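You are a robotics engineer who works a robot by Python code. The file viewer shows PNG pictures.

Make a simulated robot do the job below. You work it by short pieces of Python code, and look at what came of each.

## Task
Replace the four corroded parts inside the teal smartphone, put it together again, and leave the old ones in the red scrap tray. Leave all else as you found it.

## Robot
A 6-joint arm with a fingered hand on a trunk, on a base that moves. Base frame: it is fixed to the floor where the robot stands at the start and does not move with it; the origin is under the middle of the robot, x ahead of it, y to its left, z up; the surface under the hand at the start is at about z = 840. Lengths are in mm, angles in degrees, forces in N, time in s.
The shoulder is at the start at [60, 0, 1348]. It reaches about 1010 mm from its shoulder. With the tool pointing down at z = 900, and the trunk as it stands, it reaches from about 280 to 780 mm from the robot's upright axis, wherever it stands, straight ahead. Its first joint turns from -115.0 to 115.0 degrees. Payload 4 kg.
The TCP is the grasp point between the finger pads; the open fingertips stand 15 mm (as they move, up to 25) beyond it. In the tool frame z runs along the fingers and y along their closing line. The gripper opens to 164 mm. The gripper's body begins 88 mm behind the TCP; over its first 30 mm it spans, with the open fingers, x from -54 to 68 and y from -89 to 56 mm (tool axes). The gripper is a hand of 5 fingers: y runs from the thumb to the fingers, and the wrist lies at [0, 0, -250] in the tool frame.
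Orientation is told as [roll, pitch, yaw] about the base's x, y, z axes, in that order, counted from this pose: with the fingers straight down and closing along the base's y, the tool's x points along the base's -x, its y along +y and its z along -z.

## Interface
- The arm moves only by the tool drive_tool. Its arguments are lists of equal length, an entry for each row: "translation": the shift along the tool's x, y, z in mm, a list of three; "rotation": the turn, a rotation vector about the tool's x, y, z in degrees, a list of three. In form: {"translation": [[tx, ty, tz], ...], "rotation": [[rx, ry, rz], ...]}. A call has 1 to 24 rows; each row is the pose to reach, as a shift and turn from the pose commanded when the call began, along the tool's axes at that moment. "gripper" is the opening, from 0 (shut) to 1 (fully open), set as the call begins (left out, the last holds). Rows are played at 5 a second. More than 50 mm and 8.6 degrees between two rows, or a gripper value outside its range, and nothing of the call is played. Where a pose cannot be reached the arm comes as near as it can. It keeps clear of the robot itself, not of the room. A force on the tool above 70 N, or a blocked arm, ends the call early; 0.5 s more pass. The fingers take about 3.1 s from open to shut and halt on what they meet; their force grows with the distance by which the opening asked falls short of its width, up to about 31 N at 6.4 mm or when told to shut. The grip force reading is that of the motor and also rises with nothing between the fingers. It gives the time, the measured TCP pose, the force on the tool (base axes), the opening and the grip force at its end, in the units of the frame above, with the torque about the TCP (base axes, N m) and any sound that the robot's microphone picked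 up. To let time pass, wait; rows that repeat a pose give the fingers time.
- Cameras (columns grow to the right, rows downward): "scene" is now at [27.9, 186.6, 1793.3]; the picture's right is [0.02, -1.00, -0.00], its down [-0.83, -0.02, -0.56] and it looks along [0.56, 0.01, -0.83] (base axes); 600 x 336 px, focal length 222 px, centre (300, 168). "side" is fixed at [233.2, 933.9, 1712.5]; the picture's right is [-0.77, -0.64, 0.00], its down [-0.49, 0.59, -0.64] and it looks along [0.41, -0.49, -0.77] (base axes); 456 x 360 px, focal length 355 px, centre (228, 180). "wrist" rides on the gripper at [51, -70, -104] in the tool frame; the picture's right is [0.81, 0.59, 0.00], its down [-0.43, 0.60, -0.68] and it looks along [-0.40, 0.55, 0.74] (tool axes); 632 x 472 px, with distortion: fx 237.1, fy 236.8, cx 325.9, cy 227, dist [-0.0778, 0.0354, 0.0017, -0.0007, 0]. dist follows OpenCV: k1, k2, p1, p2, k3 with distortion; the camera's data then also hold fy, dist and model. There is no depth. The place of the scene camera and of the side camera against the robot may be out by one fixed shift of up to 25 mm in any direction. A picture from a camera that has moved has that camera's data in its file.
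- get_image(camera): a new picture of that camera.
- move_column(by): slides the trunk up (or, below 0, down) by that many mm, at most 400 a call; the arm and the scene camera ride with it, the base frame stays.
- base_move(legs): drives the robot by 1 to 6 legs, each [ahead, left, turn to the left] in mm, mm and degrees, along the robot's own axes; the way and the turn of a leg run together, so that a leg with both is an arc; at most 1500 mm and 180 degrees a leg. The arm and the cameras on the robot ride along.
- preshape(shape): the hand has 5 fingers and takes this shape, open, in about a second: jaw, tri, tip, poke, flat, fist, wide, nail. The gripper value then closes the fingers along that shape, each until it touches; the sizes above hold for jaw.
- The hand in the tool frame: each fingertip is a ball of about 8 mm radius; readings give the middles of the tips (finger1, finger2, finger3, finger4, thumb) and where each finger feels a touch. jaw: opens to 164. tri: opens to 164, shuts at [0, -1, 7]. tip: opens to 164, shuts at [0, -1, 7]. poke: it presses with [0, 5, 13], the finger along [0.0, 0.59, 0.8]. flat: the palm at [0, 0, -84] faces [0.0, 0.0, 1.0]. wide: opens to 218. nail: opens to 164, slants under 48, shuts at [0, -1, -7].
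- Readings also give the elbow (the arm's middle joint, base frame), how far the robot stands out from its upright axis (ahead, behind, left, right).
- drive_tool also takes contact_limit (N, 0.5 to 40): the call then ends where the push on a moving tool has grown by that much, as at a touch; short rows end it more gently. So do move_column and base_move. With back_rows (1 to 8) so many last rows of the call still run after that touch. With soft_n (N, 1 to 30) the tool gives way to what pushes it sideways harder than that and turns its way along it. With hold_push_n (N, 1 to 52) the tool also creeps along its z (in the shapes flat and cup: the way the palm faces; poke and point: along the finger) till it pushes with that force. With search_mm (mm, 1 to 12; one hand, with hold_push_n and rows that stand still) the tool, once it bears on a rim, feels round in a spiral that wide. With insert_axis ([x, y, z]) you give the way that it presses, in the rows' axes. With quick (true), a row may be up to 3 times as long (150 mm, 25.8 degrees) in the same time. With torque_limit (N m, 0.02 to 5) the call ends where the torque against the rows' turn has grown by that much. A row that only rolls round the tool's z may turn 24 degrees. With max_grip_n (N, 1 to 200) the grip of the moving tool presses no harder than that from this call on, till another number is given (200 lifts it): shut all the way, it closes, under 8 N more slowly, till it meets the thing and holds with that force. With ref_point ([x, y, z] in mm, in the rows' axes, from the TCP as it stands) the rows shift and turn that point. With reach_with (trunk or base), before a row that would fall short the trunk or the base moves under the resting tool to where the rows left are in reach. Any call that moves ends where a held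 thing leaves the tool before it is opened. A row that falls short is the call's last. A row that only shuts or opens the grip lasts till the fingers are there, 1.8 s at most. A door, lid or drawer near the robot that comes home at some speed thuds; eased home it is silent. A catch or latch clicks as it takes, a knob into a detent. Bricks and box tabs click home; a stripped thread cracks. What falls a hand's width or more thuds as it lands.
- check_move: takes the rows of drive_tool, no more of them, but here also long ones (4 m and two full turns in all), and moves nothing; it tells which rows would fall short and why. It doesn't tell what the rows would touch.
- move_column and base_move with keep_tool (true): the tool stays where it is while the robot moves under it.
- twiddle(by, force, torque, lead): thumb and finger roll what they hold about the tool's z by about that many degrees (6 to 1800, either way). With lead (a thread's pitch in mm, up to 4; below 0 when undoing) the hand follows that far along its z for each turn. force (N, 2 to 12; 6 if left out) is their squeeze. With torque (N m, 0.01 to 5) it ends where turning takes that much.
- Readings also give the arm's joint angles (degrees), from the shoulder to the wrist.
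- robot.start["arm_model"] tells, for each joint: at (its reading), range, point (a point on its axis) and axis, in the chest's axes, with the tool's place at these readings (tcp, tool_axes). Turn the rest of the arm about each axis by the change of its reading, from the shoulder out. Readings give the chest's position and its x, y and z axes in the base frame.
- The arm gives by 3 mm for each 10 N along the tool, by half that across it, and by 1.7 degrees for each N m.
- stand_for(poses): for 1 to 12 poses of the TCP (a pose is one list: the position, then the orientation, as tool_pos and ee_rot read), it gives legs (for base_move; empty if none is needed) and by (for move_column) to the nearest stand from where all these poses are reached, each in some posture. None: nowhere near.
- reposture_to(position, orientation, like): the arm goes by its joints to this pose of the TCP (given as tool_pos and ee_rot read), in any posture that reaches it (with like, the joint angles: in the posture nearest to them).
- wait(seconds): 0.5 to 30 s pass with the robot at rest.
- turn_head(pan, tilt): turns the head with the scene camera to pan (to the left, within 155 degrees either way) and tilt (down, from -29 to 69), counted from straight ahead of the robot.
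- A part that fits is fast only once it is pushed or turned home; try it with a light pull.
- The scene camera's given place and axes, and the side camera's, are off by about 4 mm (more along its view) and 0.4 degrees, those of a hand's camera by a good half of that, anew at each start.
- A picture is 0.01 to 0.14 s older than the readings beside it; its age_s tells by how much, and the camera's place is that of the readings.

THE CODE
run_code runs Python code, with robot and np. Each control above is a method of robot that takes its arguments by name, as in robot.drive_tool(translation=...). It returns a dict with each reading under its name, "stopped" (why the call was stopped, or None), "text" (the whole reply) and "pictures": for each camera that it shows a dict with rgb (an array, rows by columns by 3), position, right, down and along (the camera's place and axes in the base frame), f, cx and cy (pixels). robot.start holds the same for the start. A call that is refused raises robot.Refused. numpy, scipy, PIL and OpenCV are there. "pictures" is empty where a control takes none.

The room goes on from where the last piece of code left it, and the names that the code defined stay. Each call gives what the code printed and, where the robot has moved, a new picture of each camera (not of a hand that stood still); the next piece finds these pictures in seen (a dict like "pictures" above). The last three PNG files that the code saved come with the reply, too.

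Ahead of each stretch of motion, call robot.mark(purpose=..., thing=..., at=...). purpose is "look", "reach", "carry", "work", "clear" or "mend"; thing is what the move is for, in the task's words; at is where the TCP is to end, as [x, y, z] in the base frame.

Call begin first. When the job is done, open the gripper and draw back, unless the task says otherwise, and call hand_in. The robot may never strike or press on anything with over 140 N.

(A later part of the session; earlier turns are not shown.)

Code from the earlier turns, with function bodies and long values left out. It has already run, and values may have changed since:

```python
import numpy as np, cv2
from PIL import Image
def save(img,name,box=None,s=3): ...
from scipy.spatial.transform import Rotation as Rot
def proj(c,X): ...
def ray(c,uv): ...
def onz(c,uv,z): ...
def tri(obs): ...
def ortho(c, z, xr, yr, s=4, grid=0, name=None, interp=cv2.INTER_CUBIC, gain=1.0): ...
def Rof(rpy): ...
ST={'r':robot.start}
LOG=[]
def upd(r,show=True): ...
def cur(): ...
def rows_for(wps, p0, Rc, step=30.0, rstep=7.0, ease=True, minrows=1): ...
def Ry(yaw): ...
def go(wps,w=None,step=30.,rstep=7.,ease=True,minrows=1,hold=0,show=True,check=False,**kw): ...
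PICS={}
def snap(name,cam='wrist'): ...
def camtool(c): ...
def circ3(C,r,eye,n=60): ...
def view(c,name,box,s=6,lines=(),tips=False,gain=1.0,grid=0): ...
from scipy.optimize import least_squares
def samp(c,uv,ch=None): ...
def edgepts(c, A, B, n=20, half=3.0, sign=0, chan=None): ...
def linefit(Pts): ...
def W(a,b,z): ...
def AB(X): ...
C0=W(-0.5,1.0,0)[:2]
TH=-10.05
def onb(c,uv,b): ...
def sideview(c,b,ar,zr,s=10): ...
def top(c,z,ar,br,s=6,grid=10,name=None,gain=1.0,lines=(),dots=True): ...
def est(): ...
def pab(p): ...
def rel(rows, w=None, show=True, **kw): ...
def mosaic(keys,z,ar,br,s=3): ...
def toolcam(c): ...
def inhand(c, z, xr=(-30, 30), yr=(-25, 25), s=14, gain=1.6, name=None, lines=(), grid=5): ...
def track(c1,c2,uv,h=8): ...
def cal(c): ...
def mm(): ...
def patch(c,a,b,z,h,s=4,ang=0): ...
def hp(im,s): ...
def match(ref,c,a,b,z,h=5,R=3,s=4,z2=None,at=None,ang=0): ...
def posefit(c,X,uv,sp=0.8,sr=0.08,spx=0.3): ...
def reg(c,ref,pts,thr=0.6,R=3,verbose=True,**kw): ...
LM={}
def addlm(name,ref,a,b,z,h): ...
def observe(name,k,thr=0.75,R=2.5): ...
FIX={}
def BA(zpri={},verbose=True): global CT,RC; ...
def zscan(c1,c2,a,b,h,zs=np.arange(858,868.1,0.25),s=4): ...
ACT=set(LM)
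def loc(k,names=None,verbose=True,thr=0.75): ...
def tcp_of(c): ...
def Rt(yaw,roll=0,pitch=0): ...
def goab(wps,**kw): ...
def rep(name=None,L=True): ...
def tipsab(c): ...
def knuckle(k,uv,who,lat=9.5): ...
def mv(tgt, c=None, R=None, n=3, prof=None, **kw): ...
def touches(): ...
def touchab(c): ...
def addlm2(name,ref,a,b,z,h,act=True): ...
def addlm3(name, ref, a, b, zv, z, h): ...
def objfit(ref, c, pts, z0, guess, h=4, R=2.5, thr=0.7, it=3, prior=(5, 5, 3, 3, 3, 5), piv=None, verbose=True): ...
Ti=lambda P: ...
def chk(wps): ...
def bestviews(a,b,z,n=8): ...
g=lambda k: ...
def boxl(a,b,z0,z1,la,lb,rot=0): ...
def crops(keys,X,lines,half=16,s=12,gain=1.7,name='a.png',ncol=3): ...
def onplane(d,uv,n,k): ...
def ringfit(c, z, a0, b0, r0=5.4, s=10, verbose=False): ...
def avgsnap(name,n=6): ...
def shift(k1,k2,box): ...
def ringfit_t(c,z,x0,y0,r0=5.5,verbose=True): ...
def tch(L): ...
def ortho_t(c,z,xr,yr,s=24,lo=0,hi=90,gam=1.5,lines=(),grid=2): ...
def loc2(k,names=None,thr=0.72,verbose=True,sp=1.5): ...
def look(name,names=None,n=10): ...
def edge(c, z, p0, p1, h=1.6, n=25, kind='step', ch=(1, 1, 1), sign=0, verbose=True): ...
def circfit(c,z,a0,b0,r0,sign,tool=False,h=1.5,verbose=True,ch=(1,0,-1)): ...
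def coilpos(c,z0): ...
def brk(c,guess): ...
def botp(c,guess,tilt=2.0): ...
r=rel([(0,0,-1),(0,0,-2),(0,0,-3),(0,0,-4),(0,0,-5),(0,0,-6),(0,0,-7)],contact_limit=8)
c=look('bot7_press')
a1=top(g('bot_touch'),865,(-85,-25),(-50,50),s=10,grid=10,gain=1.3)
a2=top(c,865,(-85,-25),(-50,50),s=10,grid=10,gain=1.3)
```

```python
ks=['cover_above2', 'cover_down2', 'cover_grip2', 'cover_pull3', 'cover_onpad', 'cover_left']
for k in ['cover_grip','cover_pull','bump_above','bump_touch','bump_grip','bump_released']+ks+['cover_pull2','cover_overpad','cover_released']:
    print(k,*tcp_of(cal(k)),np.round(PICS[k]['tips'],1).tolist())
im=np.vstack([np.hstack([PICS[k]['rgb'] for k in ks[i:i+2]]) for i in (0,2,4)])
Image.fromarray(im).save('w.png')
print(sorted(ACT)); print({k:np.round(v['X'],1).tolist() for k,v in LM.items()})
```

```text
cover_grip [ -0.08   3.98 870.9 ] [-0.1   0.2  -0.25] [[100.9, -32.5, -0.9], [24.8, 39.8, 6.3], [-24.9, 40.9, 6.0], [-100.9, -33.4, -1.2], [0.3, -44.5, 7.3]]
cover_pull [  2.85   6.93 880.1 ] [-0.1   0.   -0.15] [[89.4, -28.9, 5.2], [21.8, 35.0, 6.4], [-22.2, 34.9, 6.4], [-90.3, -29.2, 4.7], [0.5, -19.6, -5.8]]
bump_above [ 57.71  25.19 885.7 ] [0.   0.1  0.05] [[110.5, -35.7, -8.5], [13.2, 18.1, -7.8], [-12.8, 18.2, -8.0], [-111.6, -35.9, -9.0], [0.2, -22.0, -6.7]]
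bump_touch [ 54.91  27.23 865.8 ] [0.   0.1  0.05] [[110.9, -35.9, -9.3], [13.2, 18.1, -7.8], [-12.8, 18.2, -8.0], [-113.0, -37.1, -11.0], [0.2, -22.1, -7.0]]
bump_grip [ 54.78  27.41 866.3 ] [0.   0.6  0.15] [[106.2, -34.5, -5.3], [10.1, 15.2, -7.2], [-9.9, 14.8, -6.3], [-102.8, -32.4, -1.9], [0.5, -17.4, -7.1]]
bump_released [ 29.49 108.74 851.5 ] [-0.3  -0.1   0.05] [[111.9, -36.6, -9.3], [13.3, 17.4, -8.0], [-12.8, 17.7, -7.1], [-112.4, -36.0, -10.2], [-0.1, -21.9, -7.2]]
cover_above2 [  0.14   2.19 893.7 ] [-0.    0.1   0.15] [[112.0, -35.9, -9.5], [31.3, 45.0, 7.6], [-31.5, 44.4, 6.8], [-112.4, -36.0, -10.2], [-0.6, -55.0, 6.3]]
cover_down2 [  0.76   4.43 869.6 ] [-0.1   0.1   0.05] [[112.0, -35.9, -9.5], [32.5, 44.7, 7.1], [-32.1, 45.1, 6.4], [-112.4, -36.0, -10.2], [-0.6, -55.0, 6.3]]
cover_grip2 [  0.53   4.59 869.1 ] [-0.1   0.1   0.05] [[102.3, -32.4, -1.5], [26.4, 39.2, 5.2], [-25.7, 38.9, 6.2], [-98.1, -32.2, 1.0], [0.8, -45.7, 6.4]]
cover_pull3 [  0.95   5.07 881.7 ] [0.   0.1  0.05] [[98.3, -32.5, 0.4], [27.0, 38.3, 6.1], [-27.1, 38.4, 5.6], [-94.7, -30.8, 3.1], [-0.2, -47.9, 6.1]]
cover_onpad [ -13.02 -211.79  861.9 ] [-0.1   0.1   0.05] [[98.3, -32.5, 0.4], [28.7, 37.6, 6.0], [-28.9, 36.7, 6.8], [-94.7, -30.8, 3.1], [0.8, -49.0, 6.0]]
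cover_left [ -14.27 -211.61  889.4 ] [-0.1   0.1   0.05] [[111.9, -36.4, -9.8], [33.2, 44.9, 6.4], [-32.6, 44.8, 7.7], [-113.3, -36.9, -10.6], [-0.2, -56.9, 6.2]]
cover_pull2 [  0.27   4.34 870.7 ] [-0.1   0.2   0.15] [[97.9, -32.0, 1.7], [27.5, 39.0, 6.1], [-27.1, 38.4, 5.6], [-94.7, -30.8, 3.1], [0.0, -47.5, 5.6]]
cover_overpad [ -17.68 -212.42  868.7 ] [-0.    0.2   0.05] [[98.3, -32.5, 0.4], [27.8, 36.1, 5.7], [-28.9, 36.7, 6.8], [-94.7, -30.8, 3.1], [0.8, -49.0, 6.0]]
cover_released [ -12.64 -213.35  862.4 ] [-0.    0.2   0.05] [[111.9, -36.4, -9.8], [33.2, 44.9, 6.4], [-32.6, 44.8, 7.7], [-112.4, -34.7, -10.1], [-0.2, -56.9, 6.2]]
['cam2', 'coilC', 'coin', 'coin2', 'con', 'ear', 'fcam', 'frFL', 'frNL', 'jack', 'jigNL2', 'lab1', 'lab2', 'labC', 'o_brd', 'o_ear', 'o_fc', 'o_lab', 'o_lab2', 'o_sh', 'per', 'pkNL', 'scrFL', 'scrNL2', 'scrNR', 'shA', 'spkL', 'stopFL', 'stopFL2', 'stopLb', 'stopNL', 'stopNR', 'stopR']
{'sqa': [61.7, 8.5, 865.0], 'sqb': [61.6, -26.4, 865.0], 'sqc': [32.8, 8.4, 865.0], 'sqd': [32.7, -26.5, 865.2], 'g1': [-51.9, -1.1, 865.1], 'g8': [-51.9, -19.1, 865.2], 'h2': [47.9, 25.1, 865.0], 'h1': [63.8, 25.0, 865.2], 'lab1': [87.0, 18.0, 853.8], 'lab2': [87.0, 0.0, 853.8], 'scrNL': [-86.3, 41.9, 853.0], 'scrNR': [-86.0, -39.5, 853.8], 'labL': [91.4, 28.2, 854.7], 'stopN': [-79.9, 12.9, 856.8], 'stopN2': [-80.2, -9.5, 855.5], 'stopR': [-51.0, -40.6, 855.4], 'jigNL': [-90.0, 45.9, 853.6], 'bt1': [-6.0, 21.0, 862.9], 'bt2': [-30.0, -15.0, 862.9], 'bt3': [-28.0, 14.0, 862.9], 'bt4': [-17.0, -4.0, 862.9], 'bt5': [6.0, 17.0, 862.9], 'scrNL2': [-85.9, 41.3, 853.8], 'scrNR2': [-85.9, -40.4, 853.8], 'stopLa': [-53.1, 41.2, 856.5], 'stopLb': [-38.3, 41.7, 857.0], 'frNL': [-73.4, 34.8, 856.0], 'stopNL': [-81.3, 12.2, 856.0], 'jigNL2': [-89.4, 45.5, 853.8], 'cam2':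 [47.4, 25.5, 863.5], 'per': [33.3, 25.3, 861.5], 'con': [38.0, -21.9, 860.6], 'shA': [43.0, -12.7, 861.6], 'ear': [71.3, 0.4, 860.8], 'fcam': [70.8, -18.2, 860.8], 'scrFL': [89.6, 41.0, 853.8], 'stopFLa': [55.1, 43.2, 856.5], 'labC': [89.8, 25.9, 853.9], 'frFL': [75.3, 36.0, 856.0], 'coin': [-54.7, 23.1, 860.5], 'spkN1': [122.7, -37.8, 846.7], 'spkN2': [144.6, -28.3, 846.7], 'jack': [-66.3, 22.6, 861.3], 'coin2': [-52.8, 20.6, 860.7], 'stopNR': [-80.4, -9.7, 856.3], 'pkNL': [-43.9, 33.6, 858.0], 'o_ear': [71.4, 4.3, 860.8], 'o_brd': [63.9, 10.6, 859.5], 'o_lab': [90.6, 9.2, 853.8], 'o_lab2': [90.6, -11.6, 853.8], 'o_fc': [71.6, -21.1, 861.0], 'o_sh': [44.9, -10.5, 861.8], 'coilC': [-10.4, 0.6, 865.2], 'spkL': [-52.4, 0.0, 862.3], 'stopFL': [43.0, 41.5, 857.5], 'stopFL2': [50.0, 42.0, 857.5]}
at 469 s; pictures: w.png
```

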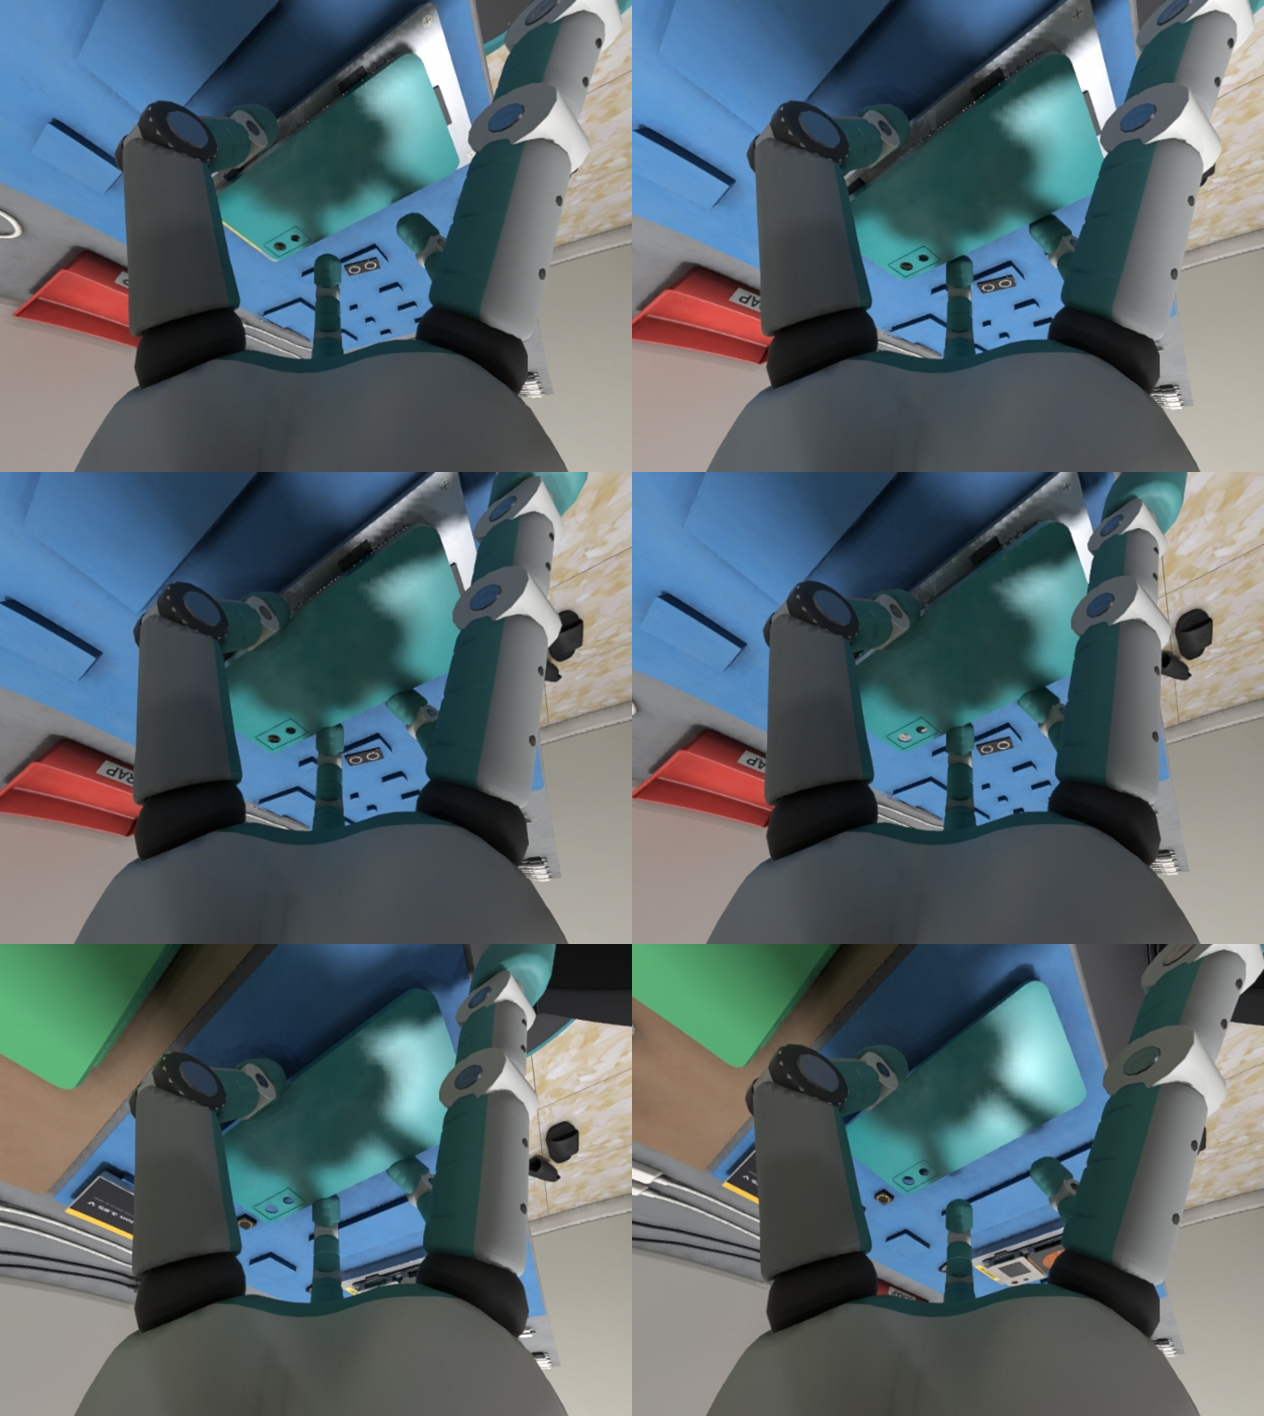

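```python
c=g('bot7_press'); ref=g('bot_touch')
for p0,p1,kd in [((-42.75,32),(-42.75,22),'step'),((-72.8,27),(-72.8,12),'step'),((-46,35.6),(-64,35.6),'step'),((-46,-34),(-62,-34),'step'),((-49.3,-20.7),(-54.3,-20.7),'dark'),((-72.8,-23),(-72.8,-28),'step')]:
    e=edge(ref,865,p0,p1,h=1.2,n=11,verbose=False,kind=kd); f=edge(c,865,p0,p1,h=1.2,n=11,verbose=False,kind=kd)
    print(p0,((f[0]+f[1])/2-(e[0]+e[1])/2).round(2))
ims=[top(g(k),866.2,(-100,100),(-55,55),s=5,grid=10,gain=1.5) for k in ['cover_above2','cover_down2','cover_grip2']]
Image.fromarray(np.hstack(ims)).save('t.png')
ims=[top(g(k),853.8,(-100,100),(-55,55),s=5,grid=10,gain=1.8) for k in ['cover_above2','cover_down2','cover_pull3']]
Image.fromarray(np.hstack(ims)).save('t2.png')
```

```text
(-42.75, 32) [-0.29  0.  ]
(-72.8, 27) [-0.12  0.  ]
(-46, 35.6) [0.   0.02]
(-46, -34) [0.   0.07]
(-49.3, -20.7) [0.  0.1]
(-72.8, -23) [0.1 0. ]
at 469 s; pictures: t.png, t2.png
```

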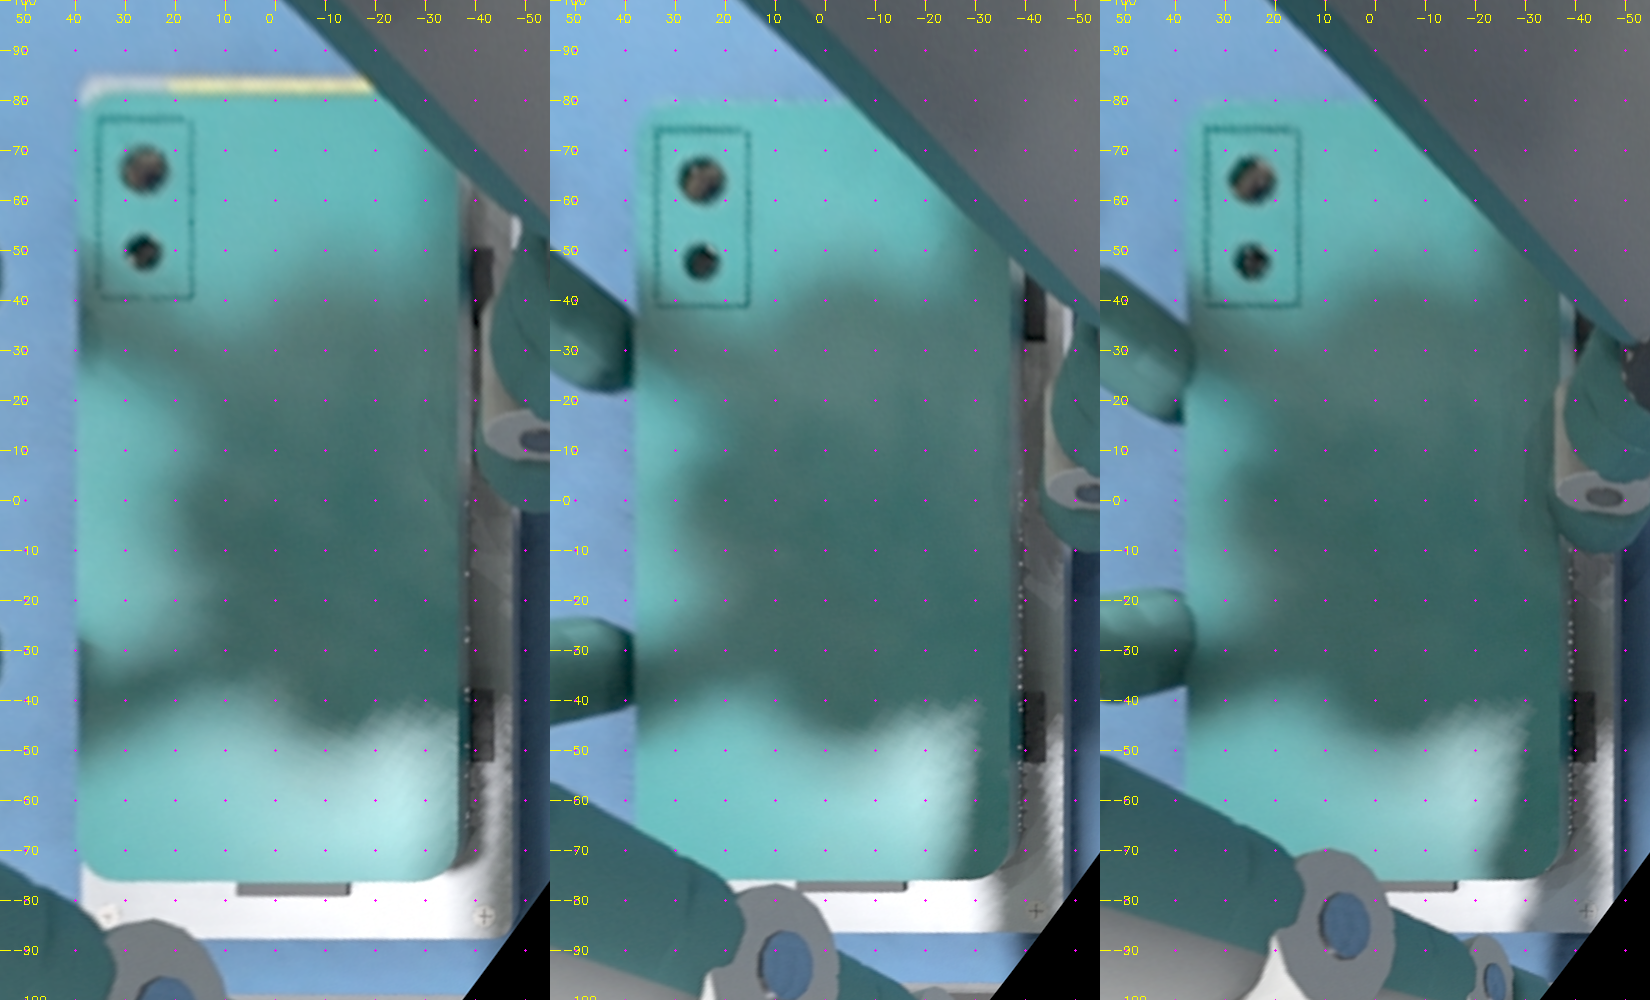

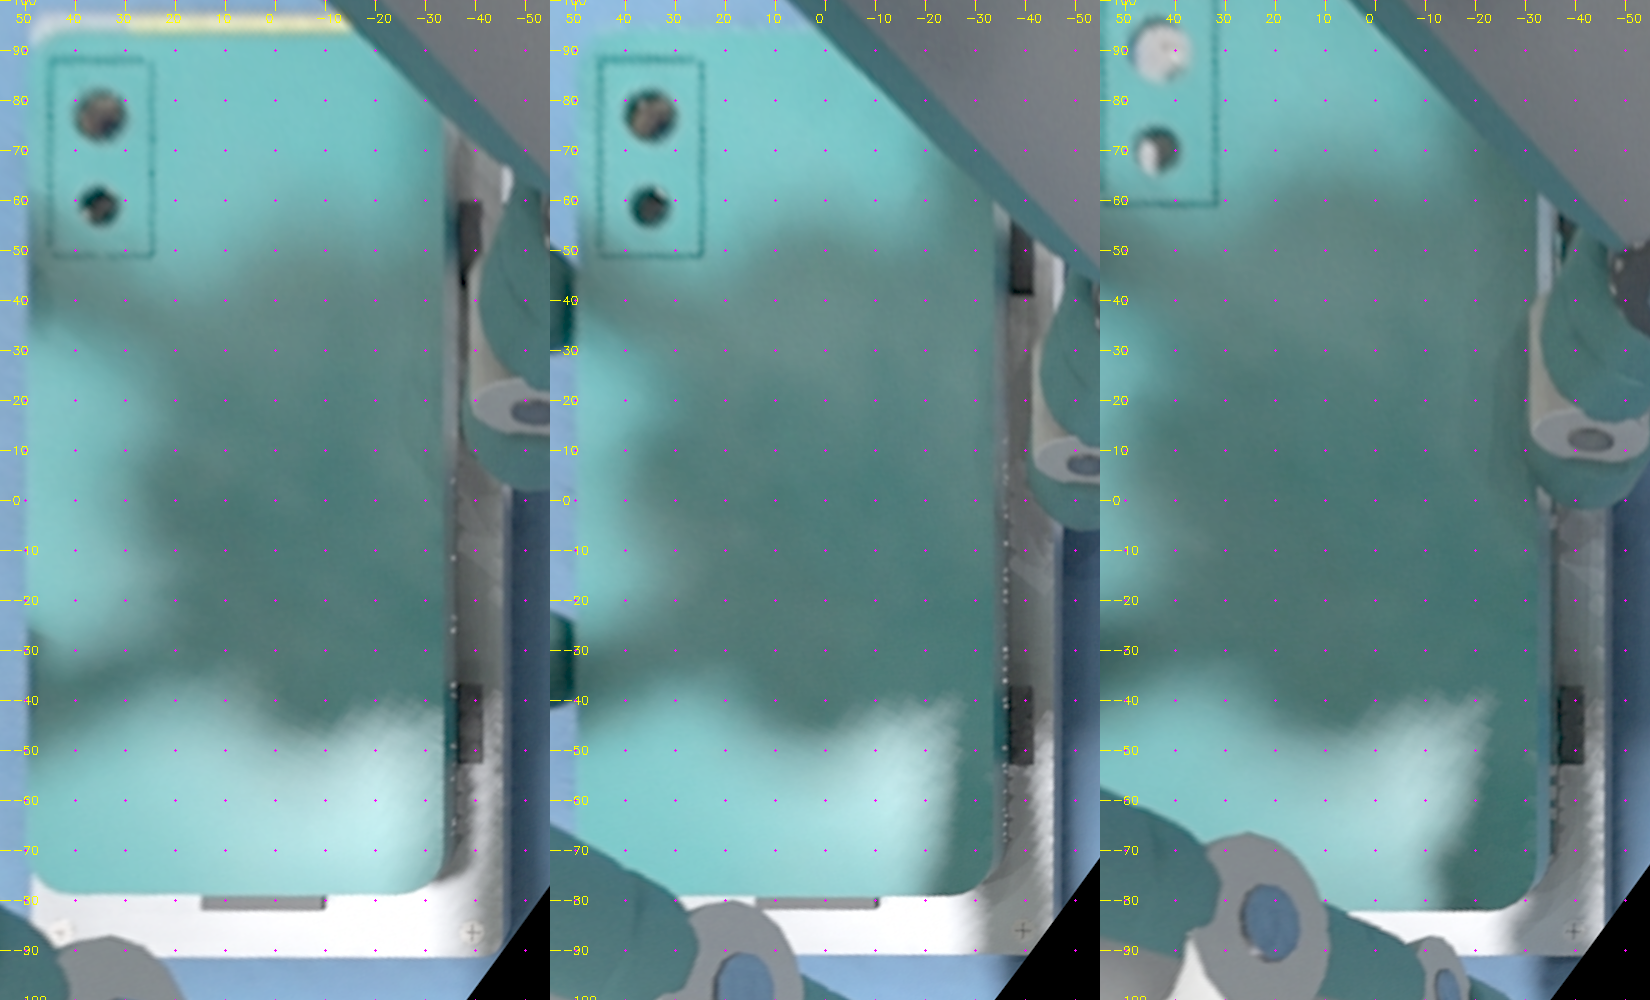

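```python
wps=[(-57,0,885,-89),(-50,-30,905,-76),(-25,-150,908,-25),(-13,-212,889.5,0)]
print(goab(wps,check=True,step=25,hold=2))
robot.mark(purpose='reach',thing='back cover',at=W(-13,-212,889.5).tolist())
r=goab(wps,w=94,step=25,hold=2)
c=avgsnap('cov7_above',10)
ims=[top(cal(k),857.5,(-110,90),(-275,-165),s=5,grid=10,gain=1.5) for k in ['cover_left','cov7_above']]
Image.fromarray(np.hstack(ims)).save('t.png')
```

```text
every row is in reach
fingertips at the last pose, as now bent (base frame): [[469.0, -138.0, 899.0], [580.0, -112.0, 896.0], [594.0, -114.0, 897.0], [688.0, -177.0, 898.0], [583.0, -134.0, 897.0]]
t 473.2 pos [586.1, -121.9, 888.9] rot [-0.2, 0.2, -9.9] F [0.3, 0.4, -0.4] M [-0.01, 0.0, -0.02] w 92.7 g 0.2 stop None
   > mean force: [-0.05, -0.55, -0.44]
   > joints allow a turn about the tool's z of: [280.0, -60.0]
at 473 s; pictures: scene, wrist, side, t.png
```

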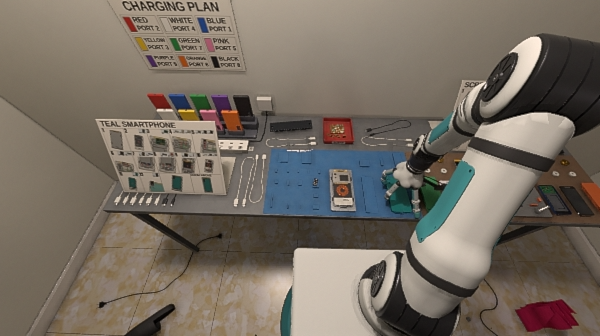

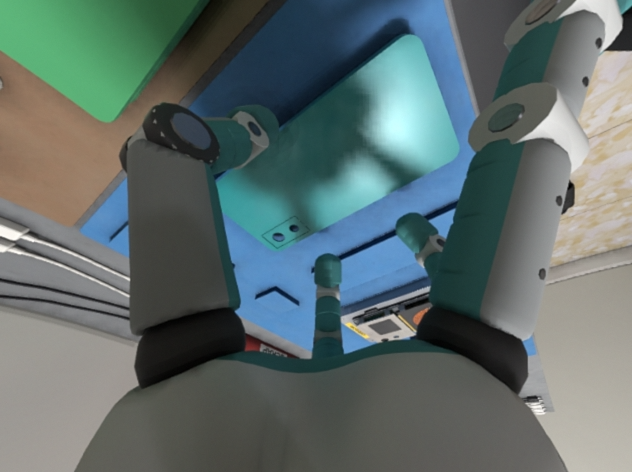

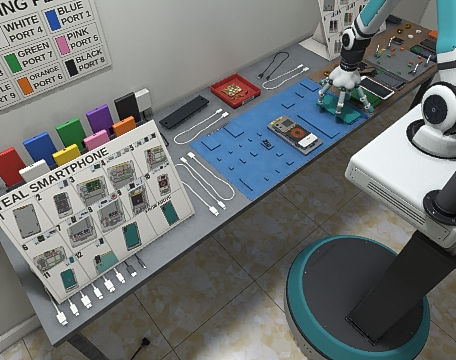

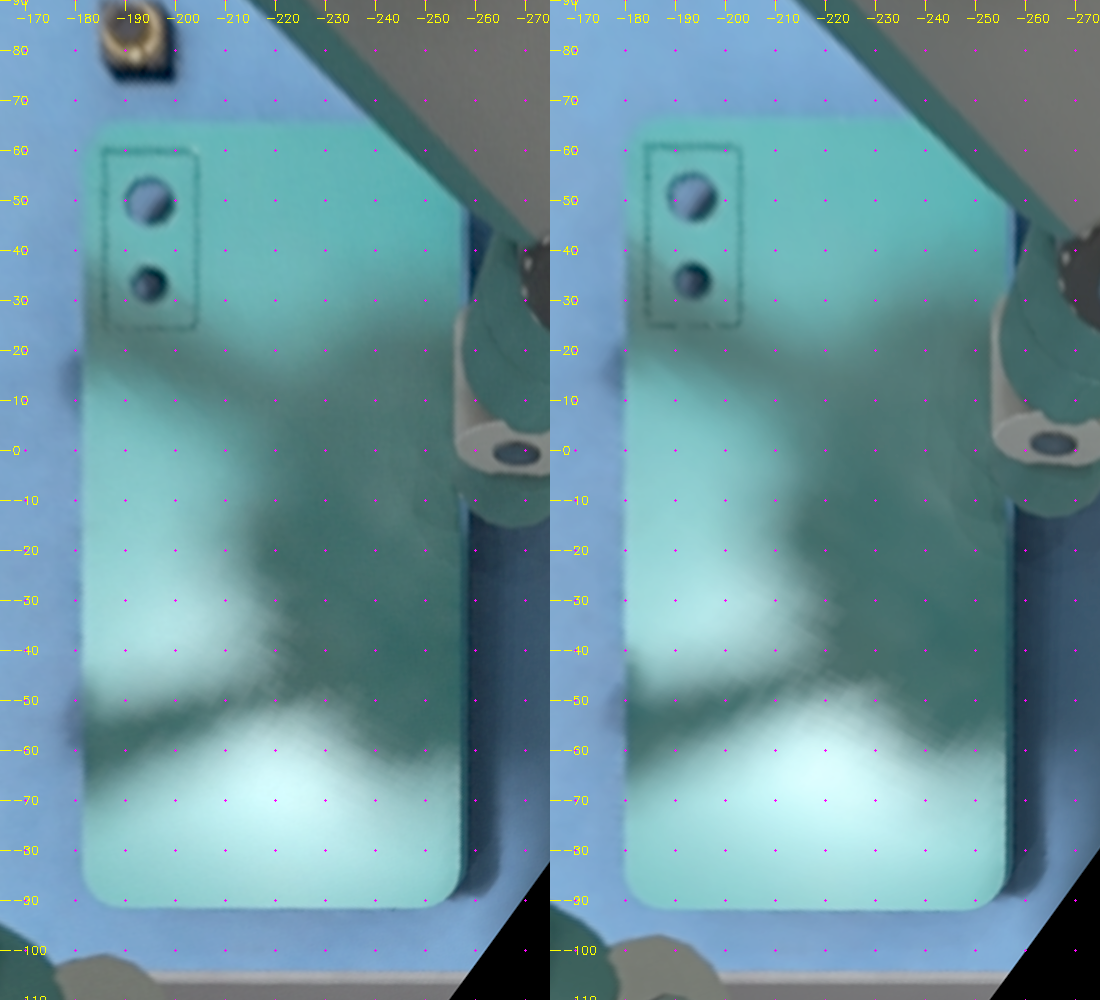

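```python
for i,l in enumerate(LOG[:40]):
    t=[x for x in l['text'].split('\n') if x.startswith('touch') or x.startswith('heard') or x.startswith('mean')]
    print(i,l['time'],pab(np.array(l['tool_pos'])),l['force'],'w',l['width'],'g',l['grasp_force'],t,(l['stopped'] or '')[:40])
```

```text
0 2.4 [  19.16 -311.41 1019.8 ] [0.2, -0.1, 0.4] w 164.2 g 0.1 [] 
1 3.3 [  18.76 -311.48 1019.9 ] [-0.1, -0.3, -0.3] w 164.2 g 0.1 [] 
2 5.9 [  79.96 -192.06  966.4 ] [0.4, 0.1, 0.0] w 58.9 g 0.1 [] 
3 8.4 [ 65.84  18.3  931.4 ] [-0.6, 0.4, -0.2] w 59.7 g 0.0 [] 
4 9.7 [ -1.79   1.03 897.9 ] [-0.2, 0.1, 0.2] w 97.6 g 0.0 [] 
5 11.3 [ -0.04   3.78 871.  ] [0.3, -0.4, -0.1] w 97.7 g 0.0 [] 
6 13.0 [ -0.08   3.98 870.9 ] [-0.7, 1.6, -0.6] w 77.2 g 20.4 ['mean force: [0.24, 0.67, 0.09]', 'touch: [-, [24.8, 34.7, 5.6], [-24.9, 34.9, 6.3], -, [0.0, -41.1, 7.6]]'] 
7 14.3 [  2.85   6.93 880.1 ] [2.9, 14.7, 6.7] w 66.7 g 20.1 ['touch: [-, [23.9, 30.6, 13.3], [-24.3, 31.1, 12.5], -, -]'] stopped in row 4: the force on the tool 
8 17.9 [  3.67   4.64 888.2 ] [0.1, 0.3, -0.4] w 71.8 g 0.1 [] 
9 19.9 [ 57.71  25.19 885.7 ] [0.1, -0.6, -0.2] w 28.4 g 0.0 [] 
10 22.7 [ 54.91  27.23 865.8 ] [-0.4, -0.3, 0.7] w 28.5 g 0.0 ['touch: [-, -, -, -, [-0.1, -21.8, 0.0]]'] 
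11 24.1 [ 54.78  27.41 866.3 ] [0.1, -0.4, 3.0] w 17.7 g 5.8 ['mean force: [0.22, -0.02, 2.43]', 'touch: [[106.0, -33.7, 2.3], [9.8, 8.1, -0.3], [-10.1, 7.5, 0.1], -, [0.0, -12.4, -0.6]]'] 
12 25.4 [ 55.7   27.37 868.5 ] [1.5, 0.8, -3.3] w 16.2 g 13.6 ['touch: [[104.5, -34.1, 3.1], [10.8, 9.1, 0.8], [-10.2, 8.1, 0.2], -, [-0.7, -12.2, 0.5]]'] 
13 26.7 [ 55.11  28.38 872.  ] [-0.5, -0.9, 3.2] w 12.7 g 13.3 ['touch: [[98.3, -31.8, 5.5], -, [-8.2, 9.6, 0.9], -, [-5.3, -7.9, -1.1]]', 'heard: pop'] 
14 28.3 [ 54.64  27.59 902.8 ] [0.3, -0.7, -0.1] w 12.3 g 4.9 ['touch: [-, -, [-10.0, 6.2, -0.1], -, [-4.4, -9.5, 0.5]]'] 
15 30.2 [ 27.  108.5 859.2] [0.9, -0.5, -0.4] w 12.4 g 4.6 ['touch: [-, -, [-9.5, 6.0, 0.6], -, [-5.2, -9.4, 1.1]]'] 
16 32.0 [ 28.2  108.01 849.8 ] [-0.4, -0.7, 7.0] w 12.4 g 5.9 ['touch: [[95.5, -31.2, 8.7], -, [-8.5, 6.9, -0.5], [-94.3, -30.6, 9.3], [-5.4, -9.7, 0.3]]'] 
17 32.5 [ 28.17 108.2  849.7 ] [-1.4, -1.9, 9.1] w 12.5 g 6.2 ['touch: [[94.7, -30.8, 9.2], -, [-9.1, 6.8, -0.3], [-93.0, -31.1, 9.3], [-5.0, -9.8, -0.4]]'] 
18 35.7 [ 29.49 108.74 851.5 ] [0.1, -0.4, -0.2] w 27.3 g 0.0 ['mean force: [-0.08, 0.0, 0.63]'] 
19 36.6 [ 27.6  110.85 859.4 ] [0.0, -0.3, -0.5] w 27.3 g 0.0 [] 
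20 39.0 [  0.14   2.19 893.7 ] [0.4, 0.5, 0.1] w 93.9 g 0.1 [] 
21 41.3 [  0.76   4.43 869.6 ] [0.0, -0.1, 0.5] w 94.3 g 0.0 [] stopped in row 7: the force on the tool 
22 42.8 [  0.53   4.59 869.1 ] [1.2, -1.3, 1.1] w 78.7 g 25.0 ['mean force: [0.22, -0.03, 0.36]', 'touch: [-, [26.2, 34.3, 5.6], [-25.3, 33.7, 6.7], -, [-0.2, -42.8, 6.4]]'] 
23 43.9 [  0.27   4.34 870.7 ] [1.5, -2.1, -7.4] w 78.5 g 25.1 ['touch: [-, [26.4, 32.8, 6.6], [-26.3, 33.1, 6.1], -, [0.2, -43.1, 6.3]]'] 
24 45.5 [  0.95   5.07 881.7 ] [0.0, -0.1, 0.3] w 79.2 g 24.9 ['touch: [-, [26.8, 33.0, 5.4], [-27.0, 32.6, 6.2], -, [0.5, -42.9, 5.9]]', 'heard: pop'] 
25 48.6 [ -17.68 -212.42  868.7 ] [-0.2, -0.8, -0.7] w 79.5 g 14.6 ['touch: [-, [28.5, 31.6, 7.4], [-28.0, 30.7, 7.6], -, [0.9, -44.3, 6.8]]'] 
26 50.4 [ -13.02 -211.79  861.9 ] [0.4, -0.1, 0.4] w 79.6 g 15.0 ['touch: [-, [29.2, 32.1, 7.3], [-28.2, 30.6, 6.5], -, [0.3, -44.6, 7.0]]'] stopped in row 6: the force on the tool 
27 51.9 [ -12.64 -213.35  862.4 ] [0.1, -0.4, 1.1] w 96.7 g 0.1 ['mean force: [0.3, -0.02, 0.41]'] 
28 52.9 [ -14.27 -211.61  889.4 ] [1.0, 0.3, -0.5] w 96.7 g 0.2 [] 
29 54.8 [ -5.07 -46.37 896.7 ] [0.4, -0.4, -0.5] w 88.8 g 0.2 [] 
30 56.0 [  0.43   2.85 896.  ] [-0.1, 0.4, 0.0] w 88.8 g 0.1 [] 
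31 56.9 [  0.51   2.96 896.1 ] [-0.2, 0.2, -0.6] w 159.2 g 0.0 [] 
32 58.4 [-13.34  19.8  885.5 ] [-0.3, -1.0, -0.4] w 109.6 g 0.1 [] 
33 59.8 [-14.99  18.19 868.7 ] [0.5, 0.2, 0.5] w 112.0 g 0.0 [] 
34 61.9 [-13.07  20.56 870.6 ] [0.5, 0.8, 0.2] w 83.4 g 1.1 ['mean force: [-0.04, -0.36, 0.12]', 'touch: [-, [26.0, 26.4, 16.3], [-25.4, 26.8, 16.0], -, [0.1, -56.6, 9.3]]'] 
35 65.3 [-14.6  20.6 870.6] [0.2, -1.1, -0.9] w 85.4 g 0.1 ['touch: [-, -, -, -, [-0.4, -55.4, 5.3]]'] 
36 67.2 [-14.37  19.32 870.4 ] [2.1, -1.2, -0.2] w 72.2 g 9.3 ['mean force: [0.16, -0.75, 0.19]', 'touch: [-, [18.1, 18.3, 11.9], [-17.1, 18.5, 13.2], -, [0.0, -54.0, 5.6]]'] 
37 69.2 [-13.84  20.32 876.1 ] [0.9, -2.2, 8.2] w 58.7 g 20.2 ['touch: [-, [12.7, 14.8, 10.7], [-13.5, 14.0, 11.5], -, [-2.4, -52.3, 11.6]]'] stopped in row 5: the force on the tool 
38 70.8 [-15.6   22.25 878.2 ] [-0.4, -0.1, 0.1] w 26.5 g 20.1 ['heard: pop'] stopped in row 4: the held thing left th
39 72.5 [-14.1   -0.54 892.8 ] [-0.4, -0.2, 0.4] w 77.8 g 0.1 []
at 473 s; pictures: none, as the robot has not moved
```

```python
from scipy.ndimage import map_coordinates
c=cal('cover_down2')
a=top(c,866.2,(30,90),(0,45),s=16,grid=5,gain=1.0); b=top(c,866.2,(-95,-35),(-50,-5),s=16,grid=5,gain=2.0)
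Image.fromarray(np.hstack([a,b])).save('t.png')
```

```text
at 473 s; pictures: t.png
```

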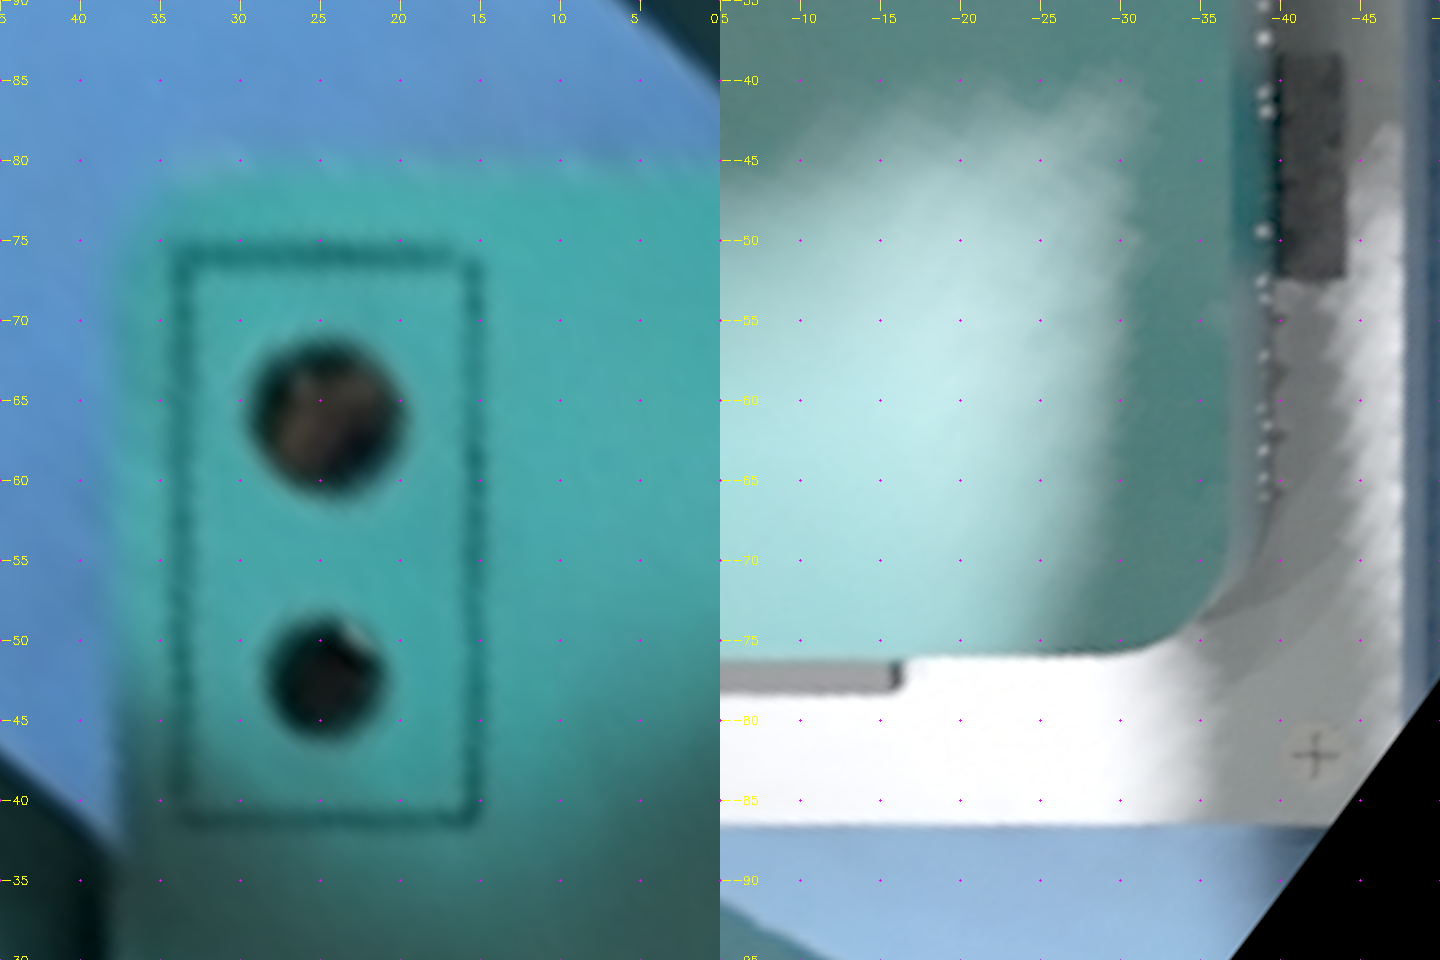

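```python
def Wv(P):
    P=np.asarray(P,float); t=np.radians(TH)
    return np.stack([C0[0]+P[...,0]*np.cos(t)-P[...,1]*np.sin(t),C0[1]+P[...,0]*np.sin(t)+P[...,1]*np.cos(t),P[...,2]],-1)
def xf(P,x,piv):
    return (np.asarray(P,float)-piv)@Rot.from_euler('xyz',x[3:6],degrees=True).as_matrix().T+piv+x[:3]
def samp(c,P):
    if '_spl' not in c:
        from scipy.ndimage import spline_filter
        im=c.get('rgbf',c['rgb']).astype(np.float64); c['_spl']=[spline_filter(im[...,i],3) for i in range(3)]
    uv=proj(c,Wv(P).reshape(-1,3))
    return np.stack([map_coordinates(s,[uv[:,1]-.5,uv[:,0]-.5],order=3,prefilter=False,mode='nearest') for s in c['_spl']],-1).reshape(P.shape[:-1]+(3,))
def emeas(c,P,N,U,kind,h,span=1.0):
    S=np.arange(-h-0.6,h+0.6+1e-6,0.05); T=np.linspace(-span,span,5)
    pr=samp(c,P+S[None,:,None]*N+T[:,None,None]*U).mean(0)
    if kind=='step':
        d=pr[-8:].mean(0)-pr[:8].mean(0); q=np.linalg.norm(d); gq=np.gradient(pr@(d/max(q,1e-6)))
    else:
        v=pr.sum(1); gq=np.interp(S,[S[0],S[-1]],[v[:4].mean(),v[-4:].mean()])-v; q=gq.max()/1.7
    gg=gq.copy(); gg[np.abs(S)>h]=-1e9; i=gg.argmax()
    lo=i;hi=i
    while lo>0 and gq[lo-1]>0.5*gq[i]: lo-=1
    while hi<len(S)-1 and gq[hi+1]>0.5*gq[i]: hi+=1
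    w=np.clip(gq[lo:hi+1]-0.5*gq[i],1e-9,None)
    return (w*S[lo:hi+1]).sum()/w.sum(),q
def seg(name,p0,p1,n,kind='step',h=2.0,wt=1.0):
    p0=np.array(p0,float);p1=np.array(p1,float); u=(p1-p0)/np.linalg.norm(p1-p0); v=np.array([-u[1],u[0],0])
    return [dict(name=name,P=p0+(p1-p0)*t,N=v,U=u,kind=kind,h=h,wt=wt,span=min(1.5,np.linalg.norm(p1-p0)/n/2)) for t in np.linspace(0,1,n)]
def circ(name,p,r,n=16,kind='step',h=1.5,wt=1.0):
    return [dict(name=name,P=np.array(p,float)+r*np.array([np.cos(t),np.sin(t),0]),N=np.array([np.cos(t),np.sin(t),0]),U=np.array([-np.sin(t),np.cos(t),0]),kind=kind,h=h,wt=wt,span=0.4) for t in np.linspace(0,2*np.pi,n,endpoint=False)]
def mfit(c,M,x0,piv,prior=(9,9,9,3,3,9),iters=3,qmin=6,verbose=True,skip=(),xp=None):
    x=np.array(x0,float); piv=np.array(piv,float); cam=pab(np.array(c['position'])).astype(float); xp=np.array(x0 if xp is None else xp,float)
    cam=np.r_[AB(np.array(c['position'])),c['position'][2]]
    M=[m for m in M if m['name'] not in skip]
    for it in range(iters):
        Rm=Rot.from_euler('xyz',x[3:6],degrees=True).as_matrix(); O=[]
        for m in M:
            P=xf(m['P'],x,piv); s,q=emeas(c,P,Rm@m['N'],Rm@m['U'],m['kind'],m['h'] if it==0 else min(m['h'],1.0),m['span'])
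            if q>qmin: O.append((m,P+s*(Rm@m['N'])))
        Q=np.array([o[1] for o in O]); P0=np.array([o[0]['P'] for o in O]); N0=np.array([o[0]['N'] for o in O]); wt=np.array([o[0]['wt'] for o in O])
        def res(x):
            Rm=Rot.from_euler('xyz',x[3:6],degrees=True).as_matrix(); P=xf(P0,x,piv); nz=Rm[:,2]
            D=Q-cam; t=((P-cam)@nz)/(D@nz); return ((cam+D*t[:,None]-P)*(N0@Rm.T)).sum(1)
        x=least_squares(lambda x:np.r_[res(x)*wt/0.15,(x-xp)/np.array(prior)],x,loss='cauchy',f_scale=1.5).x
    e=res(x); nm=np.array([o[0]['name'] for o in O])
    if verbose: print('fit',x.round(2),{k:(int((nm==k).sum()),round(float(np.median(e[nm==k])),2),round(float(np.median(np.abs(e[nm==k]-np.median(e[nm==k])))),2)) for k in dict.fromkeys(nm.tolist())})
    return x
zc=866.2; CP=np.array([1.5,0.5,zc])
c=cal('cover_down2')
def fitseg(c,name,p0,p1,n,kind='step',h=1.5,wt=1.0,H=2.0):
    M=seg(name,p0,p1,n,kind,h); O=np.array([emeas(c,m['P'],m['N'],m['U'],kind,h,m['span']) for m in M]); T=np.linspace(0,1,n)
    o=least_squares(lambda x:x[0]+(x[1]-x[0])*T-O[:,0],[0,0],loss='cauchy',f_scale=0.1)
    q0=M[0]['P']+o.x[0]*M[0]['N']; q1=M[-1]['P']+o.x[1]*M[0]['N']; print(name,q0.round(2),q1.round(2),'sd %.2f q %.0f'%(o.fun.std(),np.median(O[:,1])))
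    return seg(name,q0,q1,n,kind,H,wt)
def fitcirc(c,name,p,r,n=16,h=1.5,wt=1.0):
    M=circ(name,p,r,n,h=h); Q=np.array([m['P']+m['N']*emeas(c,m['P'],m['N'],m['U'],'step',h,0.4)[0] for m in M])
    o=least_squares(lambda x:np.hypot(Q[:,0]-x[0],Q[:,1]-x[1])-x[2],[p[0],p[1],r],loss='cauchy',f_scale=0.1); print(name,o.x.round(2),o.fun.std().round(2))
    return circ(name,(o.x[0],o.x[1],p[2]),o.x[2],n,h=2.0,wt=wt)
for k in ['cover_down2','cover_grip2']:
    c=cal(k); print(k)
    MC_=fitseg(c,'near',(-76,-26,zc),(-76,-2,zc),10)+fitseg(c,'left',(-14,37.7,zc),(14,37.7,zc),8)+fitseg(c,'left2',(50,37.7,zc),(68,37.7,zc),5,wt=.5)+fitseg(c,'far',(79.5,2,zc),(79.5,28,zc),8,wt=.5)+fitseg(c,'right',(-66,-36.8,zc),(-14,-36.8,zc),14,h=0.9,H=1.0)
    MC_+=fitseg(c,'rimN',(38.7,17,zc),(38.7,31,zc),5,'dark')+fitseg(c,'rimF',(74,17,zc),(74,31,zc),5,'dark')+fitseg(c,'rimR',(42,15.2,zc),(71,15.2,zc),8,'dark')+fitseg(c,'rimL',(42,33.6,zc),(71,33.6,zc),8,'dark')
    MC_+=fitcirc(c,'h1',(63.8,24.6,zc),4.8,wt=.6)+fitcirc(c,'h2',(47.5,24.7,zc),3.8,wt=.6)
    if k=='cover_down2': MC=MC_
for k,x0 in [('cover_down2',(0,0,0)),('cover_grip2',(0,0,0)),('cover_above2',(0,0,1)),('cover_pull2',(0,0,0)),('cover_pull3',(0.5,0.5,12.4)),('cover_onpad',(-13.5,-218,-8)),('cover_left',(-14.5,-220,-7)),('cov7_above',(-14.5,-218.5,-7))]:
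    print(k,tcp_of(cal(k))[0]); x=mfit(cal(k),MC,list(x0)+[0,0,0],CP,iters=4)
```

```text
cover_down2
near [-76.1 -26.  866.2] [-76.22  -2.   866.2 ] sd 0.03 q 118
left [-14.    37.96 866.2 ] [ 14.   37.9 866.2] sd 0.07 q 32
left2 [ 50.    37.88 866.2 ] [ 68.   37.9 866.2] sd 0.08 q 33
far [ 79.53   2.   866.2 ] [ 79.43  28.   866.2 ] sd 0.07 q 35
right [-66.  -36.8 866.2] [-14.   -37.08 866.2 ] sd 0.21 q 22
rimN [ 38.78  17.   866.2 ] [ 38.71  31.   866.2 ] sd 0.04 q 47
rimF [ 73.88  17.   866.2 ] [ 74.04  31.   866.2 ] sd 0.07 q 70
rimR [ 42.    15.31 866.2 ] [ 71.    15.36 866.2 ] sd 0.05 q 62
rimL [ 42.   33.7 866.2] [ 71.   33.6 866.2] sd 0.06 q 60
h1 [63.84 24.55  4.76] 0.09
h2 [47.5  24.69  3.61] 0.25
cover_grip2
near [-76.08 -26.   866.2 ] [-76.18  -2.   866.2 ] sd 0.03 q 106
left [-14.    37.88 866.2 ] [ 14.   37.9 866.2] sd 0.11 q 31
left2 [ 50.    37.96 866.2 ] [ 68.    37.81 866.2 ] sd 0.04 q 30
far [ 80.07   2.   866.2 ] [ 79.67  28.   866.2 ] sd 0.33 q 33
right [-66.   -36.83 866.2 ] [-14.   -37.19 866.2 ] sd 0.23 q 19
rimN [ 38.87  17.   866.2 ] [ 38.83  31.   866.2 ] sd 0.06 q 46
rimF [ 74.   17.  866.2] [ 74.1  31.  866.2] sd 0.05 q 65
rimR [ 42.    15.26 866.2 ] [ 71.    15.28 866.2 ] sd 0.05 q 52
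rimL [ 42.    33.52 866.2 ] [ 71.    33.64 866.2 ] sd 0.09 q 59
h1 [63.87 24.55  4.74] 0.2
h2 [47.5  24.65  3.56] 0.21
cover_down2 [  0.76   4.43 869.6 ]
fit [-0.01 -0.02 -0.01  0.03 -0.    0.01] {'near': (10, 0.0, 0.01), 'left': (8, -0.01, 0.05), 'left2': (5, 0.02, 0.06), 'far': (8, 0.0, 0.04), 'right': (14, 0.03, 0.04), 'rimN': (5, -0.02, 0.01), 'rimF': (5, -0.01, 0.05), 'rimR': (8, 0.01, 0.04), 'rimL': (8, 0.01, 0.03), 'h1': (16, 0.0, 0.03), 'h2': (16, -0.01, 0.05)}
cover_grip2 [  0.53   4.59 869.1 ]
fit [ 0.04 -0.12  0.08 -0.04 -0.    0.02] {'near': (10, -0.01, 0.02), 'left': (8, 0.04, 0.06), 'left2': (5, 0.03, 0.06), 'far': (8, -0.22, 0.06), 'right': (14, 0.03, 0.06), 'rimN': (5, -0.03, 0.04), 'rimF': (5, 0.04, 0.02), 'rimR': (8, -0.01, 0.03), 'rimL': (8, -0.03, 0.09), 'h1': (16, -0.0, 0.06), 'h2': (16, 0.01, 0.11)}
cover_above2 [  0.14   2.19 893.7 ]
fit [ 0.17 -0.16  2.27  0.16  0.11  0.1 ] {'near': (10, 0.01, 0.04), 'left': (8, -0.02, 0.02), 'left2': (5, 0.07, 0.12), 'far': (8, 0.16, 0.04), 'right': (14, 0.0, 0.02), 'rimN': (5, 0.02, 0.02), 'rimF': (5, 0.05, 0.03), 'rimR': (8, -0.04, 0.03), 'rimL': (8, -0.04, 0.03), 'h1': (16, 0.04, 0.1), 'h2': (16, -0.11, 0.13)}
cover_pull2 [  0.27   4.34 870.7 ]
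fit [-0.02 -1.13  0.87  0.07  0.05 -0.01] {'near': (10, -0.01, 0.04), 'left': (8, 0.0, 0.04), 'left2': (5, 0.07, 0.01), 'far': (8, 0.04, 0.11), 'right': (14, 0.02, 0.05), 'rimN': (5, 0.01, 0.01), 'rimF': (5, -0.03, 0.01), 'rimR': (8, 0.02, 0.02), 'rimL': (8, 0.03, 0.04), 'h1': (16, -0.02, 0.06), 'h2': (16, -0.02, 0.06)}
cover_pull3 [  0.95   5.07 881.7 ]
fit [ 0.42 -0.82 12.39  0.22 -0.3  -0.16] {'near': (10, 0.01, 0.03), 'left': (8, 0.01, 0.03), 'left2': (5, 0.01, 0.07), 'far': (8, -0.03, 0.07), 'right': (14, 0.0, 0.06), 'rimN': (5, 0.02, 0.02), 'rimF': (5, 0.1, 0.05), 'rimR': (8, -0.01, 0.01), 'rimL': (8, 0.0, 0.05), 'h1': (16, -0.03, 0.5), 'h2': (16, 0.09, 0.08)}
cover_onpad [ -13.02 -211.79  861.9 ]
fit [ -13.59 -219.03   -7.61    0.34   -0.11   -0.07] {'near': (10, 0.0, 0.06), 'left': (8, 0.02, 0.07), 'left2': (5, -0.09, 0.02), 'far': (8, -0.09, 0.07), 'right': (14, -0.0, 0.06), 'rimN': (5, 0.0, 0.03), 'rimF': (5, 0.04, 0.04), 'rimR': (8, -0.0, 0.06), 'rimL': (8, -0.07, 0.06), 'h1': (16, 0.29, 0.11), 'h2': (16, 0.18, 0.06)}
cover_left [ -14.27 -211.61  889.4 ]
fit [ -15.23 -220.34   -7.51    0.01    0.01   -0.01] {'near': (10, -0.0, 0.03), 'left': (8, 0.02, 0.06), 'left2': (5, 0.03, 0.05), 'far': (8, -0.18, 0.07), 'right': (14, 0.0, 0.08), 'rimN': (5, -0.03, 0.03), 'rimF': (5, 0.12, 0.04), 'rimR': (8, -0.05, 0.02), 'rimL': (8, -0.07, 0.05), 'h1': (16, 0.27, 0.19), 'h2': (16, 0.09, 0.06)}
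cov7_above [ -11.89 -211.29  888.9 ]
fit [ -15.36 -219.63   -6.42    0.04   -0.03   -0.07] {'near': (10, -0.0, 0.05), 'left': (8, 0.04, 0.02), 'left2': (5, -0.02, 0.04), 'far': (8, -0.18, 0.04), 'right': (14, -0.02, 0.08), 'rimN': (5, 0.04, 0.04), 'rimF': (5, 0.07, 0.03), 'rimR': (8, -0.02, 0.03), 'rimL': (8, -0.07, 0.02), 'h1': (16, 0.22, 0.19), 'h2': (16, 0.08, 0.06)}
at 473 s; pictures: none, as the robot has not moved
```

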